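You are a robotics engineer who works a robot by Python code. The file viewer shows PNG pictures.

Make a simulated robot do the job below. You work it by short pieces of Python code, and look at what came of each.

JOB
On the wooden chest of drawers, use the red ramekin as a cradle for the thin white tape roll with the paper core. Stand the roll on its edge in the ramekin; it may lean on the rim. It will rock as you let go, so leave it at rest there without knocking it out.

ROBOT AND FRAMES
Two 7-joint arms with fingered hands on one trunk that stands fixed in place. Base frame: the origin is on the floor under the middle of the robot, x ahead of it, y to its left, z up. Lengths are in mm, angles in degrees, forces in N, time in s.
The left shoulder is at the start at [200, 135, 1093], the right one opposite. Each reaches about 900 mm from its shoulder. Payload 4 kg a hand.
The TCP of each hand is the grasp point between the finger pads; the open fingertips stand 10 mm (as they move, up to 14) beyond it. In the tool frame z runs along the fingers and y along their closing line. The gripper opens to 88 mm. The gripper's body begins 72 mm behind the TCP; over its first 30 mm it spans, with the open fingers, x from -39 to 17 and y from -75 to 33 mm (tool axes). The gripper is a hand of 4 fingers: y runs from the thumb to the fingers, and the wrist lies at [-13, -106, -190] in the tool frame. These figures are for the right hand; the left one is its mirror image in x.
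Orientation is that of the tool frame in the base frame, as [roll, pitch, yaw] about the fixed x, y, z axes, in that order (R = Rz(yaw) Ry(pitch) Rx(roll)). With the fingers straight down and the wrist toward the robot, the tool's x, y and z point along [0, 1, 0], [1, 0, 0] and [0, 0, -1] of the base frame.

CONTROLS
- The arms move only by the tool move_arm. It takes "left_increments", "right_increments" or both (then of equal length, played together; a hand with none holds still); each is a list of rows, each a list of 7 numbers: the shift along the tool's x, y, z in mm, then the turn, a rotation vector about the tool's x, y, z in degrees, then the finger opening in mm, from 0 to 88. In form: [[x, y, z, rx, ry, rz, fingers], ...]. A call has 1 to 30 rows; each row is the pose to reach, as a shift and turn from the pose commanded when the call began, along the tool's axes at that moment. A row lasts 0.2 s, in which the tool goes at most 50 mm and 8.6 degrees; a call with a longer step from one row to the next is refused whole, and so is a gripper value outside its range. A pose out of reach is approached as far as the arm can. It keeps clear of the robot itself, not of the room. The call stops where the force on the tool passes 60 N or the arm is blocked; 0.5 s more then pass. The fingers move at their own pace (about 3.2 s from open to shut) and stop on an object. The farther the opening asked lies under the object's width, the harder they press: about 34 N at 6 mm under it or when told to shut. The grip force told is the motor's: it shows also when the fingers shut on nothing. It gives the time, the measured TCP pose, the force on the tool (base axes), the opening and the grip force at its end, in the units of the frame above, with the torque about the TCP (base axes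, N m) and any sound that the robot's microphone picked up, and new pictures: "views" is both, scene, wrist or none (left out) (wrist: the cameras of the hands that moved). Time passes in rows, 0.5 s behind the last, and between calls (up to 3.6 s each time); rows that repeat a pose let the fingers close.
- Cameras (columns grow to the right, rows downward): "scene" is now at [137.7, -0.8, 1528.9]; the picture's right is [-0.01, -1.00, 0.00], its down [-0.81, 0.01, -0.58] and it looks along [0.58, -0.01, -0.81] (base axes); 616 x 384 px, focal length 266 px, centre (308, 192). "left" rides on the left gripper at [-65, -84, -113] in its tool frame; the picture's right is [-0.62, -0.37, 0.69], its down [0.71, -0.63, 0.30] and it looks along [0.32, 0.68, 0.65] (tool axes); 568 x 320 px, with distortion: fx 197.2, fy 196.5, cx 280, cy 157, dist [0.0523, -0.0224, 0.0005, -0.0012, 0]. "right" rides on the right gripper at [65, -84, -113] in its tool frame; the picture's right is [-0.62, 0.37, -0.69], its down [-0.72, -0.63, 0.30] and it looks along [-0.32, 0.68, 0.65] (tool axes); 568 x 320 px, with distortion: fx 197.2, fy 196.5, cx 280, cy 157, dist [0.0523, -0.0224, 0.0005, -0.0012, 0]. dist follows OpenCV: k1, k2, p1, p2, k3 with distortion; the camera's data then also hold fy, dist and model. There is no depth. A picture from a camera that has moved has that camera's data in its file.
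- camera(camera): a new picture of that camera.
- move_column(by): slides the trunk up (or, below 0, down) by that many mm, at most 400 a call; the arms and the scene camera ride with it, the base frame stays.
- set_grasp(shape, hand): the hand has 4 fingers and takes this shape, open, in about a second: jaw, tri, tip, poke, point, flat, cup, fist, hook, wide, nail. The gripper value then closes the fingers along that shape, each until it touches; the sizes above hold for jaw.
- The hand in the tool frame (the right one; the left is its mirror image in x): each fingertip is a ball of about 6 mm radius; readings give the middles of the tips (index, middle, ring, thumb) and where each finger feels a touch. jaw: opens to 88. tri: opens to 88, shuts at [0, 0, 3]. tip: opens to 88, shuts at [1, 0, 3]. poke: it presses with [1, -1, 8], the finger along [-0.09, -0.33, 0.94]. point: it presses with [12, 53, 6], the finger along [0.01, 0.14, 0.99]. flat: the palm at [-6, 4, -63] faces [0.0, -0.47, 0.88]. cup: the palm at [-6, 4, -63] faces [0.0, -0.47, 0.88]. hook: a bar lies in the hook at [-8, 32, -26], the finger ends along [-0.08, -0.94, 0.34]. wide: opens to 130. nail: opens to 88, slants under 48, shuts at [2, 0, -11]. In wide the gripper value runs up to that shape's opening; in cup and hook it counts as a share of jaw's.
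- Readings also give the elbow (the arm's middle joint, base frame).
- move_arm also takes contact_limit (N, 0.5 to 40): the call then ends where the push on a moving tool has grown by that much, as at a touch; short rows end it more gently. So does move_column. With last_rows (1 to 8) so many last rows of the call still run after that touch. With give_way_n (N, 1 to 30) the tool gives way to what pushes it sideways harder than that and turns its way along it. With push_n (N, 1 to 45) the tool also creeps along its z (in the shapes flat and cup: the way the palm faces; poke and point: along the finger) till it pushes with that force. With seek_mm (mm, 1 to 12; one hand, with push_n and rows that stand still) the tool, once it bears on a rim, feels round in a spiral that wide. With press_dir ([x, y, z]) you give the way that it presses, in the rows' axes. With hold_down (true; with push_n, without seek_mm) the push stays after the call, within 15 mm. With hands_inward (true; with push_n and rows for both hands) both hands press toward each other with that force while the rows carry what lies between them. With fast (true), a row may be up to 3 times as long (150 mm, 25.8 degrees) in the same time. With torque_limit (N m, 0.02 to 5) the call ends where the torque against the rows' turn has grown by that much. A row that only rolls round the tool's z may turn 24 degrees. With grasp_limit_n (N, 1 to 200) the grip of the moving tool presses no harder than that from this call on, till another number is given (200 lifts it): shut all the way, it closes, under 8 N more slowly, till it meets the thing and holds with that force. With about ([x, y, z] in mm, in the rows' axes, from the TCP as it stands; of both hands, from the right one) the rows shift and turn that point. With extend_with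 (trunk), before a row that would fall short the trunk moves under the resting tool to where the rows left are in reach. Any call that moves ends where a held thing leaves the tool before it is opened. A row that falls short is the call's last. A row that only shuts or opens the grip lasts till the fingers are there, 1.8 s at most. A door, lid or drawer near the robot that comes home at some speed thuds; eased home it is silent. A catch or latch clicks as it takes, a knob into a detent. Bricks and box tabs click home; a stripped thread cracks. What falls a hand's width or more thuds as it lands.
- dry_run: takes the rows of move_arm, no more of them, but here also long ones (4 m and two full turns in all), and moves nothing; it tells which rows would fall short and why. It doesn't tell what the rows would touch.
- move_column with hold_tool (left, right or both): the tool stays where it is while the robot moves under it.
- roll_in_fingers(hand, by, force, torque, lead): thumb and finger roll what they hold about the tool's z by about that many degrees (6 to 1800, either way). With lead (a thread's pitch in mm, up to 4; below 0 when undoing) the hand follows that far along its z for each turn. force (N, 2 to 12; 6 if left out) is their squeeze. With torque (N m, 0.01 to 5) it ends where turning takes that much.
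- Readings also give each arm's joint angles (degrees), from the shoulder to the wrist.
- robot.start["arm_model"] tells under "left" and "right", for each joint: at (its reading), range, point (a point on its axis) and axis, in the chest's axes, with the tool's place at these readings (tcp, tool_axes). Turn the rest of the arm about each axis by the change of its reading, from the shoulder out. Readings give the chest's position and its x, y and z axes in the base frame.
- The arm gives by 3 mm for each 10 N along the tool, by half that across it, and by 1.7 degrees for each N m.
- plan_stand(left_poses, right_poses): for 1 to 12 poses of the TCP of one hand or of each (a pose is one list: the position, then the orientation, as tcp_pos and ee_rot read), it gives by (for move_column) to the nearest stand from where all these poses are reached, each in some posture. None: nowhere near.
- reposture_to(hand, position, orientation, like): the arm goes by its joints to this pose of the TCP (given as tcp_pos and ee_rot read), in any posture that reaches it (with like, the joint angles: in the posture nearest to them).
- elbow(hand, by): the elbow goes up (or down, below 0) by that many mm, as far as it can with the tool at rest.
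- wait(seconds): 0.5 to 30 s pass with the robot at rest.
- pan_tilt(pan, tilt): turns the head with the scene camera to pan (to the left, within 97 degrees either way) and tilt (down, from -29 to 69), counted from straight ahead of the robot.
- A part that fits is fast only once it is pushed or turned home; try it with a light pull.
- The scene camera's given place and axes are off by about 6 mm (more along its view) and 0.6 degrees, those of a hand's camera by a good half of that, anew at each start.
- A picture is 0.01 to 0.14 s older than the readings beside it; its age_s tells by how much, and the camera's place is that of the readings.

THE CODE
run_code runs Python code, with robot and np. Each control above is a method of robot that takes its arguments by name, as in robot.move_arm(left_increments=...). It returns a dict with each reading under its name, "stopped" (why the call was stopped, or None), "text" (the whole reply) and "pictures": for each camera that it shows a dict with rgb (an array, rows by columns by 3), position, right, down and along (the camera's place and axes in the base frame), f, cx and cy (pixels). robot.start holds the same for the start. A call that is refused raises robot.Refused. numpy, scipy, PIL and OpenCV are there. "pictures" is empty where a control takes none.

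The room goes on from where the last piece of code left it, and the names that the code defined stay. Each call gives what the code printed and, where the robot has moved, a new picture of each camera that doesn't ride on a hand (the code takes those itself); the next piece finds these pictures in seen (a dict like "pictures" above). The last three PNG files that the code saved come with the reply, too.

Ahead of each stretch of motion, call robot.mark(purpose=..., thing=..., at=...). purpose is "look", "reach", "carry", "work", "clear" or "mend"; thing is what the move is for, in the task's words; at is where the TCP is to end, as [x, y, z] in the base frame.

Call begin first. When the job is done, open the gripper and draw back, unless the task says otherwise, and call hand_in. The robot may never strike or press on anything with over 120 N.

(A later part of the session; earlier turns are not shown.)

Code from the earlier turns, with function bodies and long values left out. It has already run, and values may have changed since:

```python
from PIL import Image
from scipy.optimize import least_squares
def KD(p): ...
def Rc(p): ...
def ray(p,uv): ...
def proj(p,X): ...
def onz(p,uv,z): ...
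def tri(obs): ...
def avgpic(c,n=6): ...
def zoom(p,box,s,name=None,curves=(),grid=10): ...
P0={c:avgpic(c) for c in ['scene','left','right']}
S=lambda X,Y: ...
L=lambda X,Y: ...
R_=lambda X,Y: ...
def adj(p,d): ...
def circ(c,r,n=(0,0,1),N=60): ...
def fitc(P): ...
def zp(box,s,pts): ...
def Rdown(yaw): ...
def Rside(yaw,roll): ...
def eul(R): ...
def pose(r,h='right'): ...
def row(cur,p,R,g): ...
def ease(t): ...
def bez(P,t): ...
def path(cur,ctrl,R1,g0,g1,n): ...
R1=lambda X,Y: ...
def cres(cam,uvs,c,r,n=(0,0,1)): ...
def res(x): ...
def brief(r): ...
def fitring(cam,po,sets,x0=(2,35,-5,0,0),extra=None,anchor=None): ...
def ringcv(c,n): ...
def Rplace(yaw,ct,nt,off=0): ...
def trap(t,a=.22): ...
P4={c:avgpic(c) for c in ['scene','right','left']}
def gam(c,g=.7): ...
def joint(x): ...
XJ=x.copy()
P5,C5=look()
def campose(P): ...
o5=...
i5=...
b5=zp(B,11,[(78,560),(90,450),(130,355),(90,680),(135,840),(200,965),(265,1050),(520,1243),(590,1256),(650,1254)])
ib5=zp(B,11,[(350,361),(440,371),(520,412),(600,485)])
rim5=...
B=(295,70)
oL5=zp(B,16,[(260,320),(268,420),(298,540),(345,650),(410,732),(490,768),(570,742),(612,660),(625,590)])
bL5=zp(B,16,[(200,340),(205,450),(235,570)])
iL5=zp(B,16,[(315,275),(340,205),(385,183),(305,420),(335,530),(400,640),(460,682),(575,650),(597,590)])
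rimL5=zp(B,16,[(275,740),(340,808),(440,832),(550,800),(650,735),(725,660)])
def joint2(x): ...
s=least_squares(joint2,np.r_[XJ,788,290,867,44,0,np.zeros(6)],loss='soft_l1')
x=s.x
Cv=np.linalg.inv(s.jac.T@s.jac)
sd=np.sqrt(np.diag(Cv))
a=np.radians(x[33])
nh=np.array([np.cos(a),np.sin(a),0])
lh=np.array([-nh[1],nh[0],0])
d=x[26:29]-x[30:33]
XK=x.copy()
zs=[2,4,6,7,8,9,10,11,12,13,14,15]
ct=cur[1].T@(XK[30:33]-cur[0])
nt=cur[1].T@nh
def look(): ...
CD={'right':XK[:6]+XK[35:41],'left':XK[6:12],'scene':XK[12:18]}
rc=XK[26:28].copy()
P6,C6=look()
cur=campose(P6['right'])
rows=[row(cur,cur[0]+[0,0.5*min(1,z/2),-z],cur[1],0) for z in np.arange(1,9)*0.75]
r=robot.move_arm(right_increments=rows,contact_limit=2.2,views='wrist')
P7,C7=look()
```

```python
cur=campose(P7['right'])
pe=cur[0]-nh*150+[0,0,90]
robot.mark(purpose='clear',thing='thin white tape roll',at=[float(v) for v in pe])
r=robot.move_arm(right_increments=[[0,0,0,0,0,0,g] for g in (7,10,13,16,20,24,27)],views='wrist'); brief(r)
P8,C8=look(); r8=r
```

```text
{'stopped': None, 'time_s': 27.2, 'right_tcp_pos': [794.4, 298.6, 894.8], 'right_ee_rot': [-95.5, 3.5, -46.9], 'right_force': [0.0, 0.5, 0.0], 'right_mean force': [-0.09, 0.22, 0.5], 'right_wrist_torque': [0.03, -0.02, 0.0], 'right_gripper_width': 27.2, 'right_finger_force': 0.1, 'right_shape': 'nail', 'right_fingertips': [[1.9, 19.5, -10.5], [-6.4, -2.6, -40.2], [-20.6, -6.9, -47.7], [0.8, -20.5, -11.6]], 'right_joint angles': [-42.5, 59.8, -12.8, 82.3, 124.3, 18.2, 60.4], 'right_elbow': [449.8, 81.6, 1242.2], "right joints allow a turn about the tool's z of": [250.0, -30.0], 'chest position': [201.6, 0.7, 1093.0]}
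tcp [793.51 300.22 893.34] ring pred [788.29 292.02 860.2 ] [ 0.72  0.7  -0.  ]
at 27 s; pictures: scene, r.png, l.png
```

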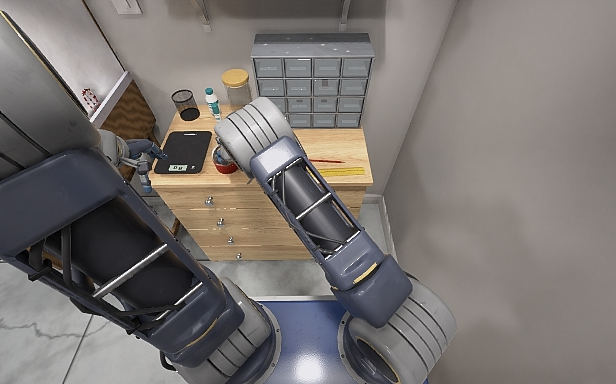

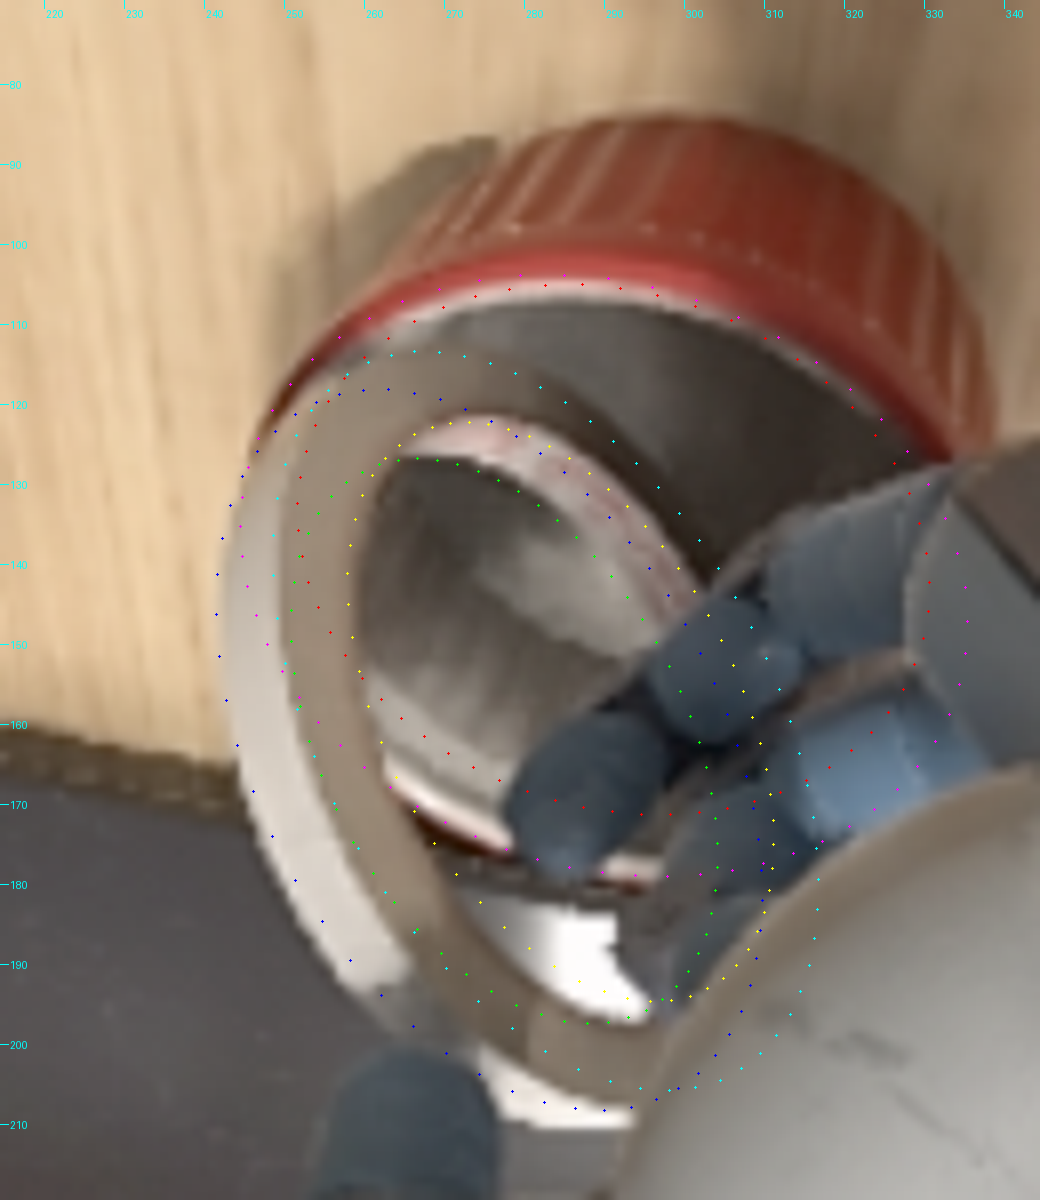

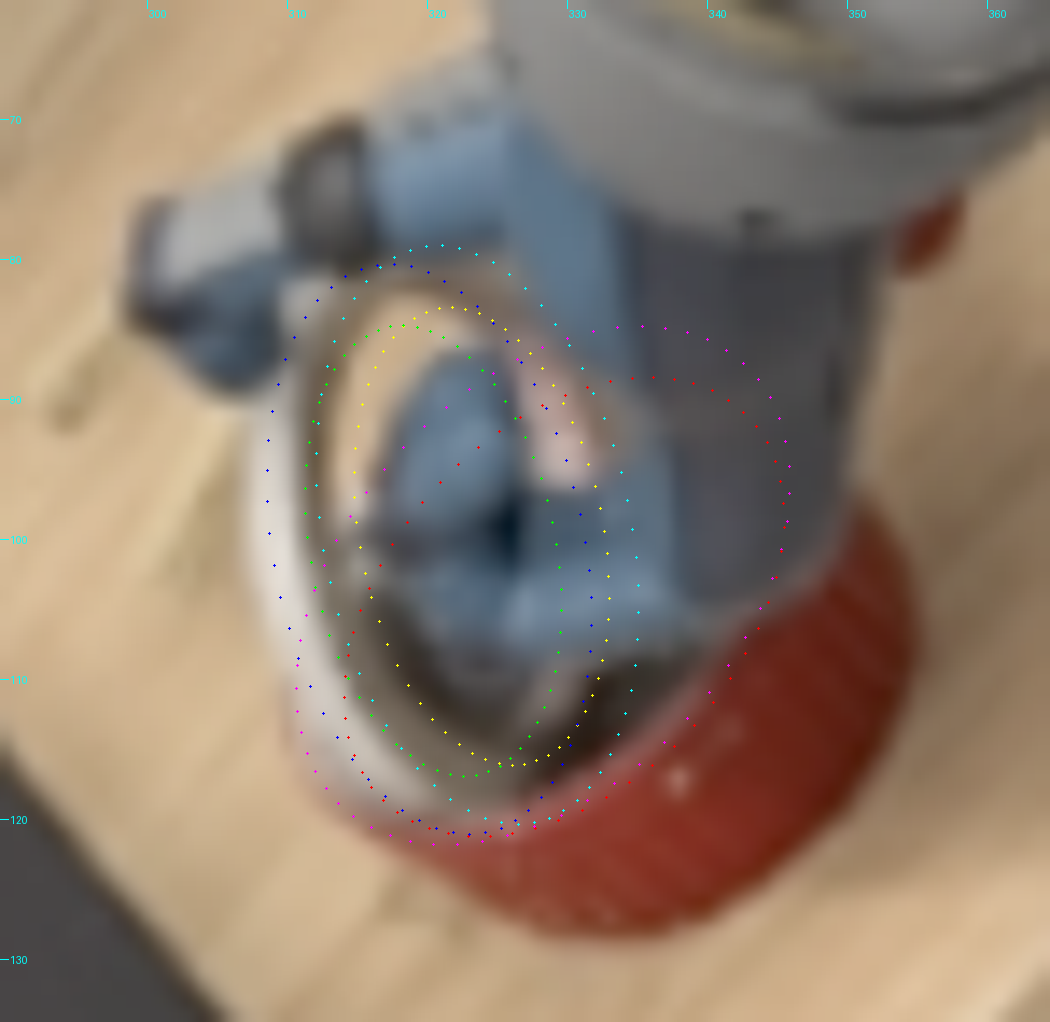

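```python
cur=campose(P8['right'])
steps=[(2,1,27),(6,2,27),(12,3,27),(20,4,27),(31,7,27),(45,14,27),(62,26,35),(80,40,45),(98,54,55),(114,66,65),(128,76,75),(139,83,82),(146,88,88),(150,90,88)]
r=robot.move_arm(right_increments=[row(cur,cur[0]-nh*b+[0,0,u],cur[1],g) for b,u,g in steps],views='wrist'); brief(r)
P9={c:avgpic(c) for c in ['right','left','scene']}; C9={c:adj(P9[c],CD[c]) for c in P9}
cv=ringcv(np.r_[rc,862.5],nh)[:2]+[(circ(XK[26:29],XK[29]),'magenta')]
zoom(gam(C9['right']),(150,60,370,230),5,'r.png',curves=cv);zoom(gam(C9['left']),(290,62,365,135),14,'l.png',curves=cv)
zoom(C9['scene'],(140,60,390,200),6,'s.png')
```

```text
{'stopped': None, 'time_s': 30.5, 'right_tcp_pos': [688.1, 194.9, 984.0], 'right_ee_rot': [-95.5, 3.5, -47.0], 'right_force': [-0.2, 0.0, -0.4], 'right_wrist_torque': [0.03, -0.02, 0.05], 'right_gripper_width': 86.9, 'right_finger_force': 0.1, 'right_shape': 'nail', 'right_fingertips': [[-0.1, 48.3, 2.1], [-6.4, -2.6, -40.2], [-20.6, -6.9, -47.7], [0.4, -50.6, 1.1]], 'right_joint angles': [-50.4, 35.4, -23.9, 119.1, 134.6, 29.7, 45.9], 'right_elbow': [360.2, 40.2, 1366.9], "right joints allow a turn about the tool's z of": [270.0, -10.0], 'chest position': [201.4, 0.6, 1093.0]}
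at 30 s; pictures: scene, r.png, l.png, s.png
```

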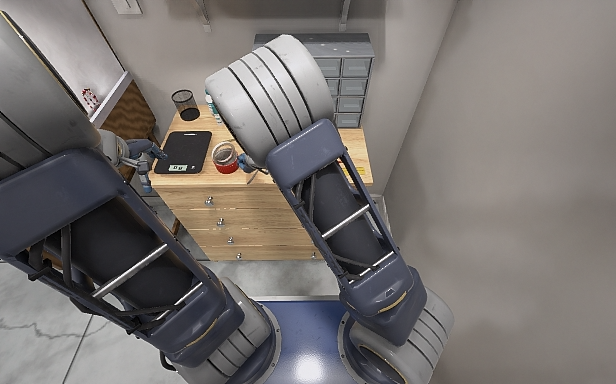

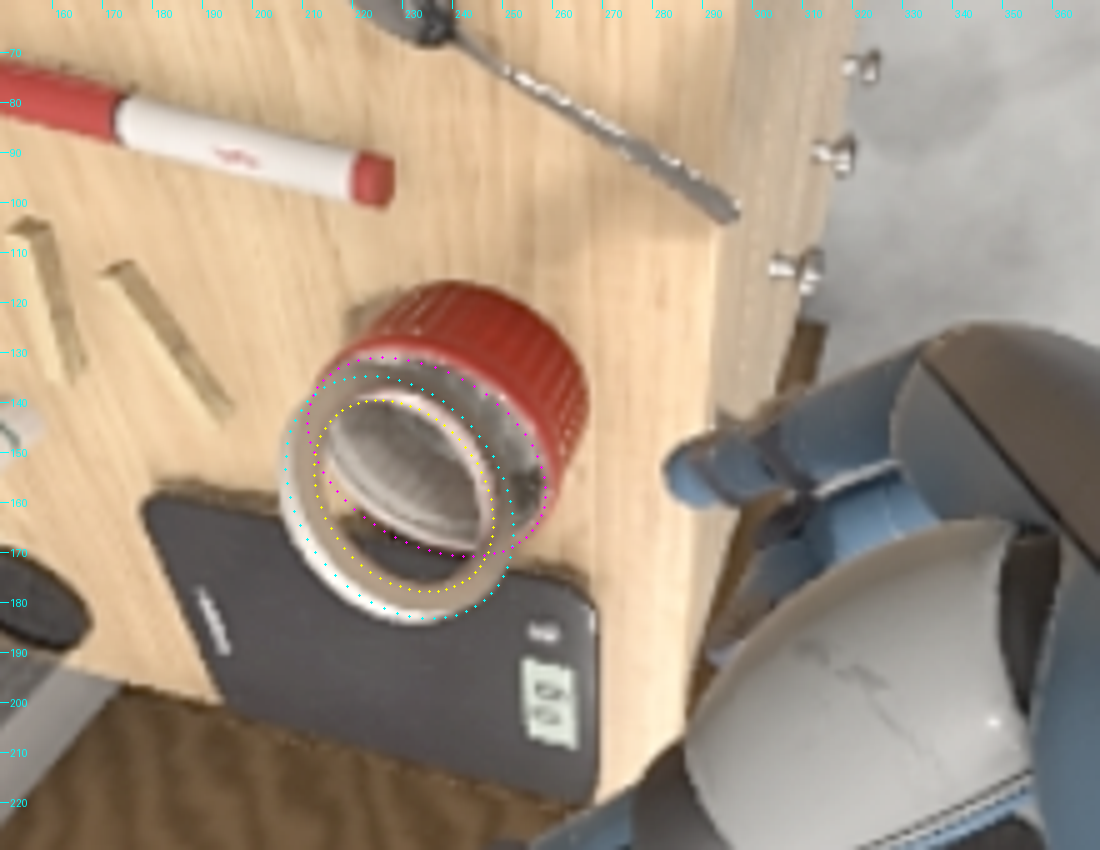

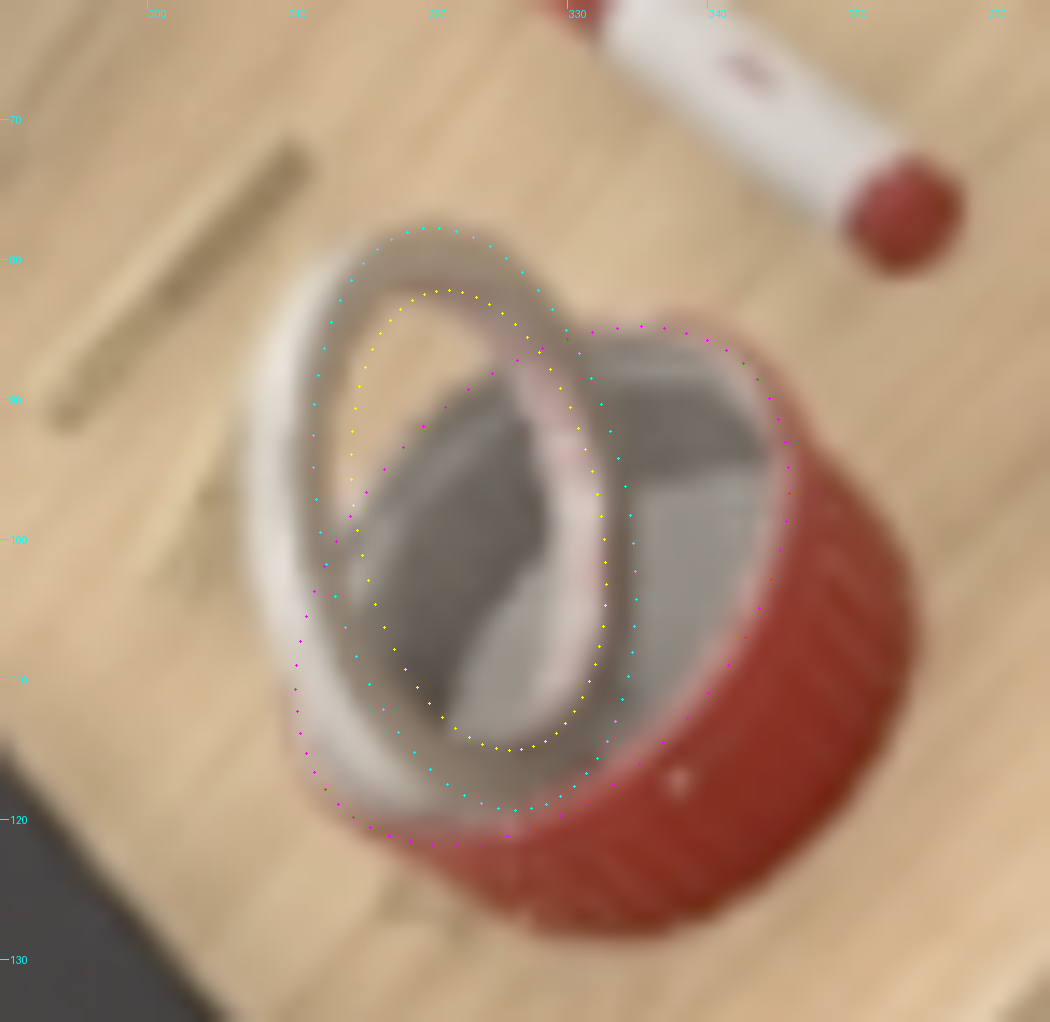

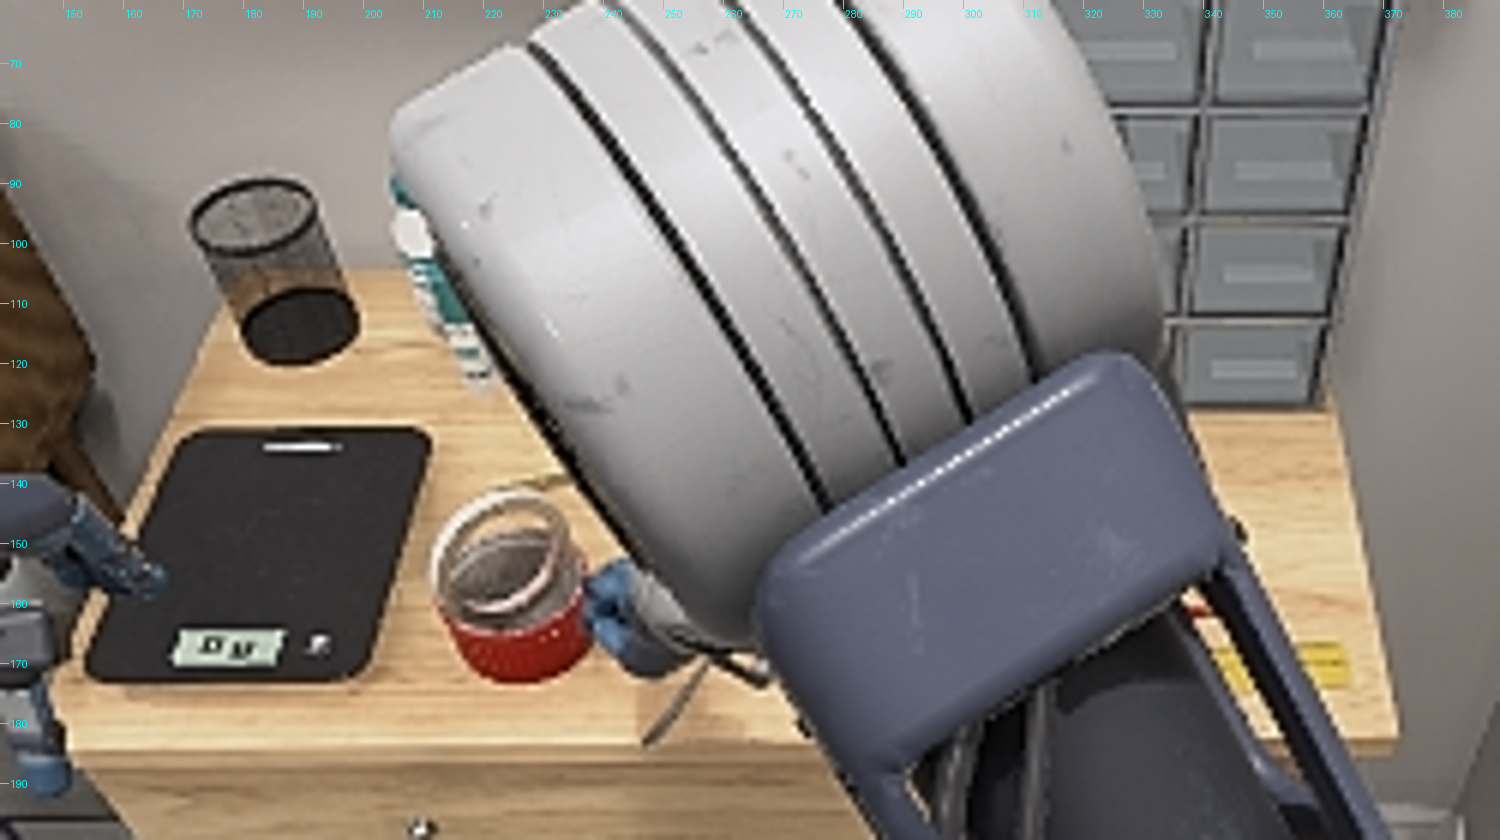

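```python
w=robot.wait(seconds=4); print(w['time_s'],w['stopped'])
P10={c:avgpic(c) for c in ['right','left']}
for c,b in [('right',(200,110,275,190)),('left',(300,72,360,132))]:
    d=np.abs(P10[c]['rgb'].astype(float)-P9[c]['rgb'])[b[1]:b[3],b[0]:b[2]]; print(c,d.mean(),d.max())
Image.fromarray(np.hstack([np.array(zoom(P['right'],(195,105,280,195),7)) for P in (P9,P10)])).save('r.png')
Image.fromarray(np.vstack([np.array(zoom(P['left'],(200,0,520,200),3,grid=50)) for P in (P0,P10)])).save('l.png')
```

```text
34.5 None
right 3.8366666666666664 90.0
left 3.3247222222222224 27.0
at 34 s; pictures: scene, r.png, l.png
```

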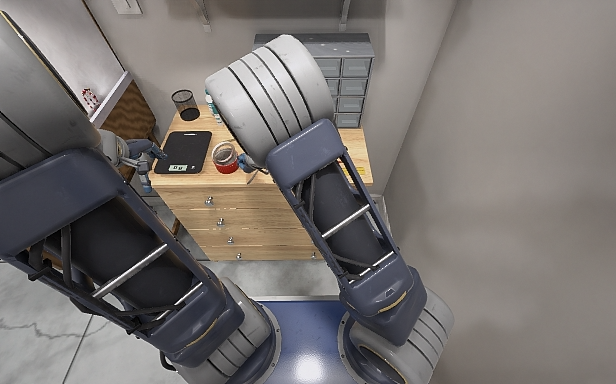

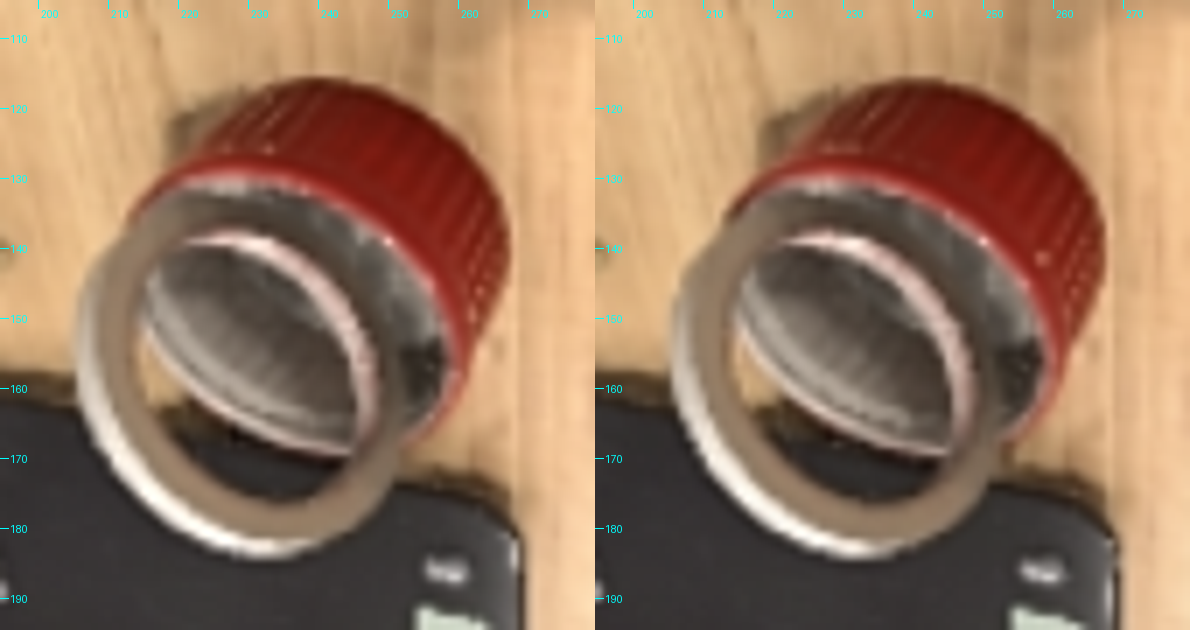

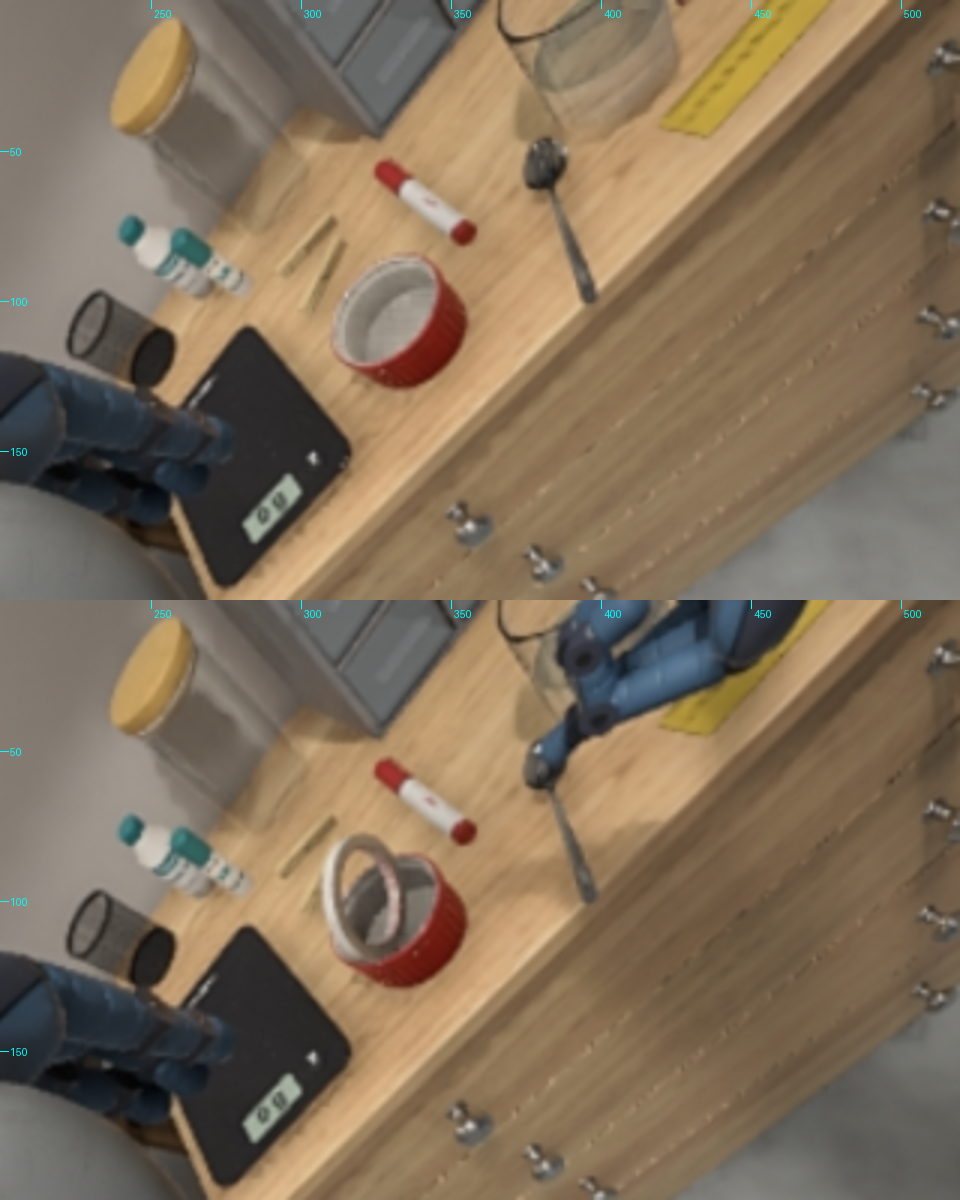

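Request:
hand_in()

```text
Handed in.
```

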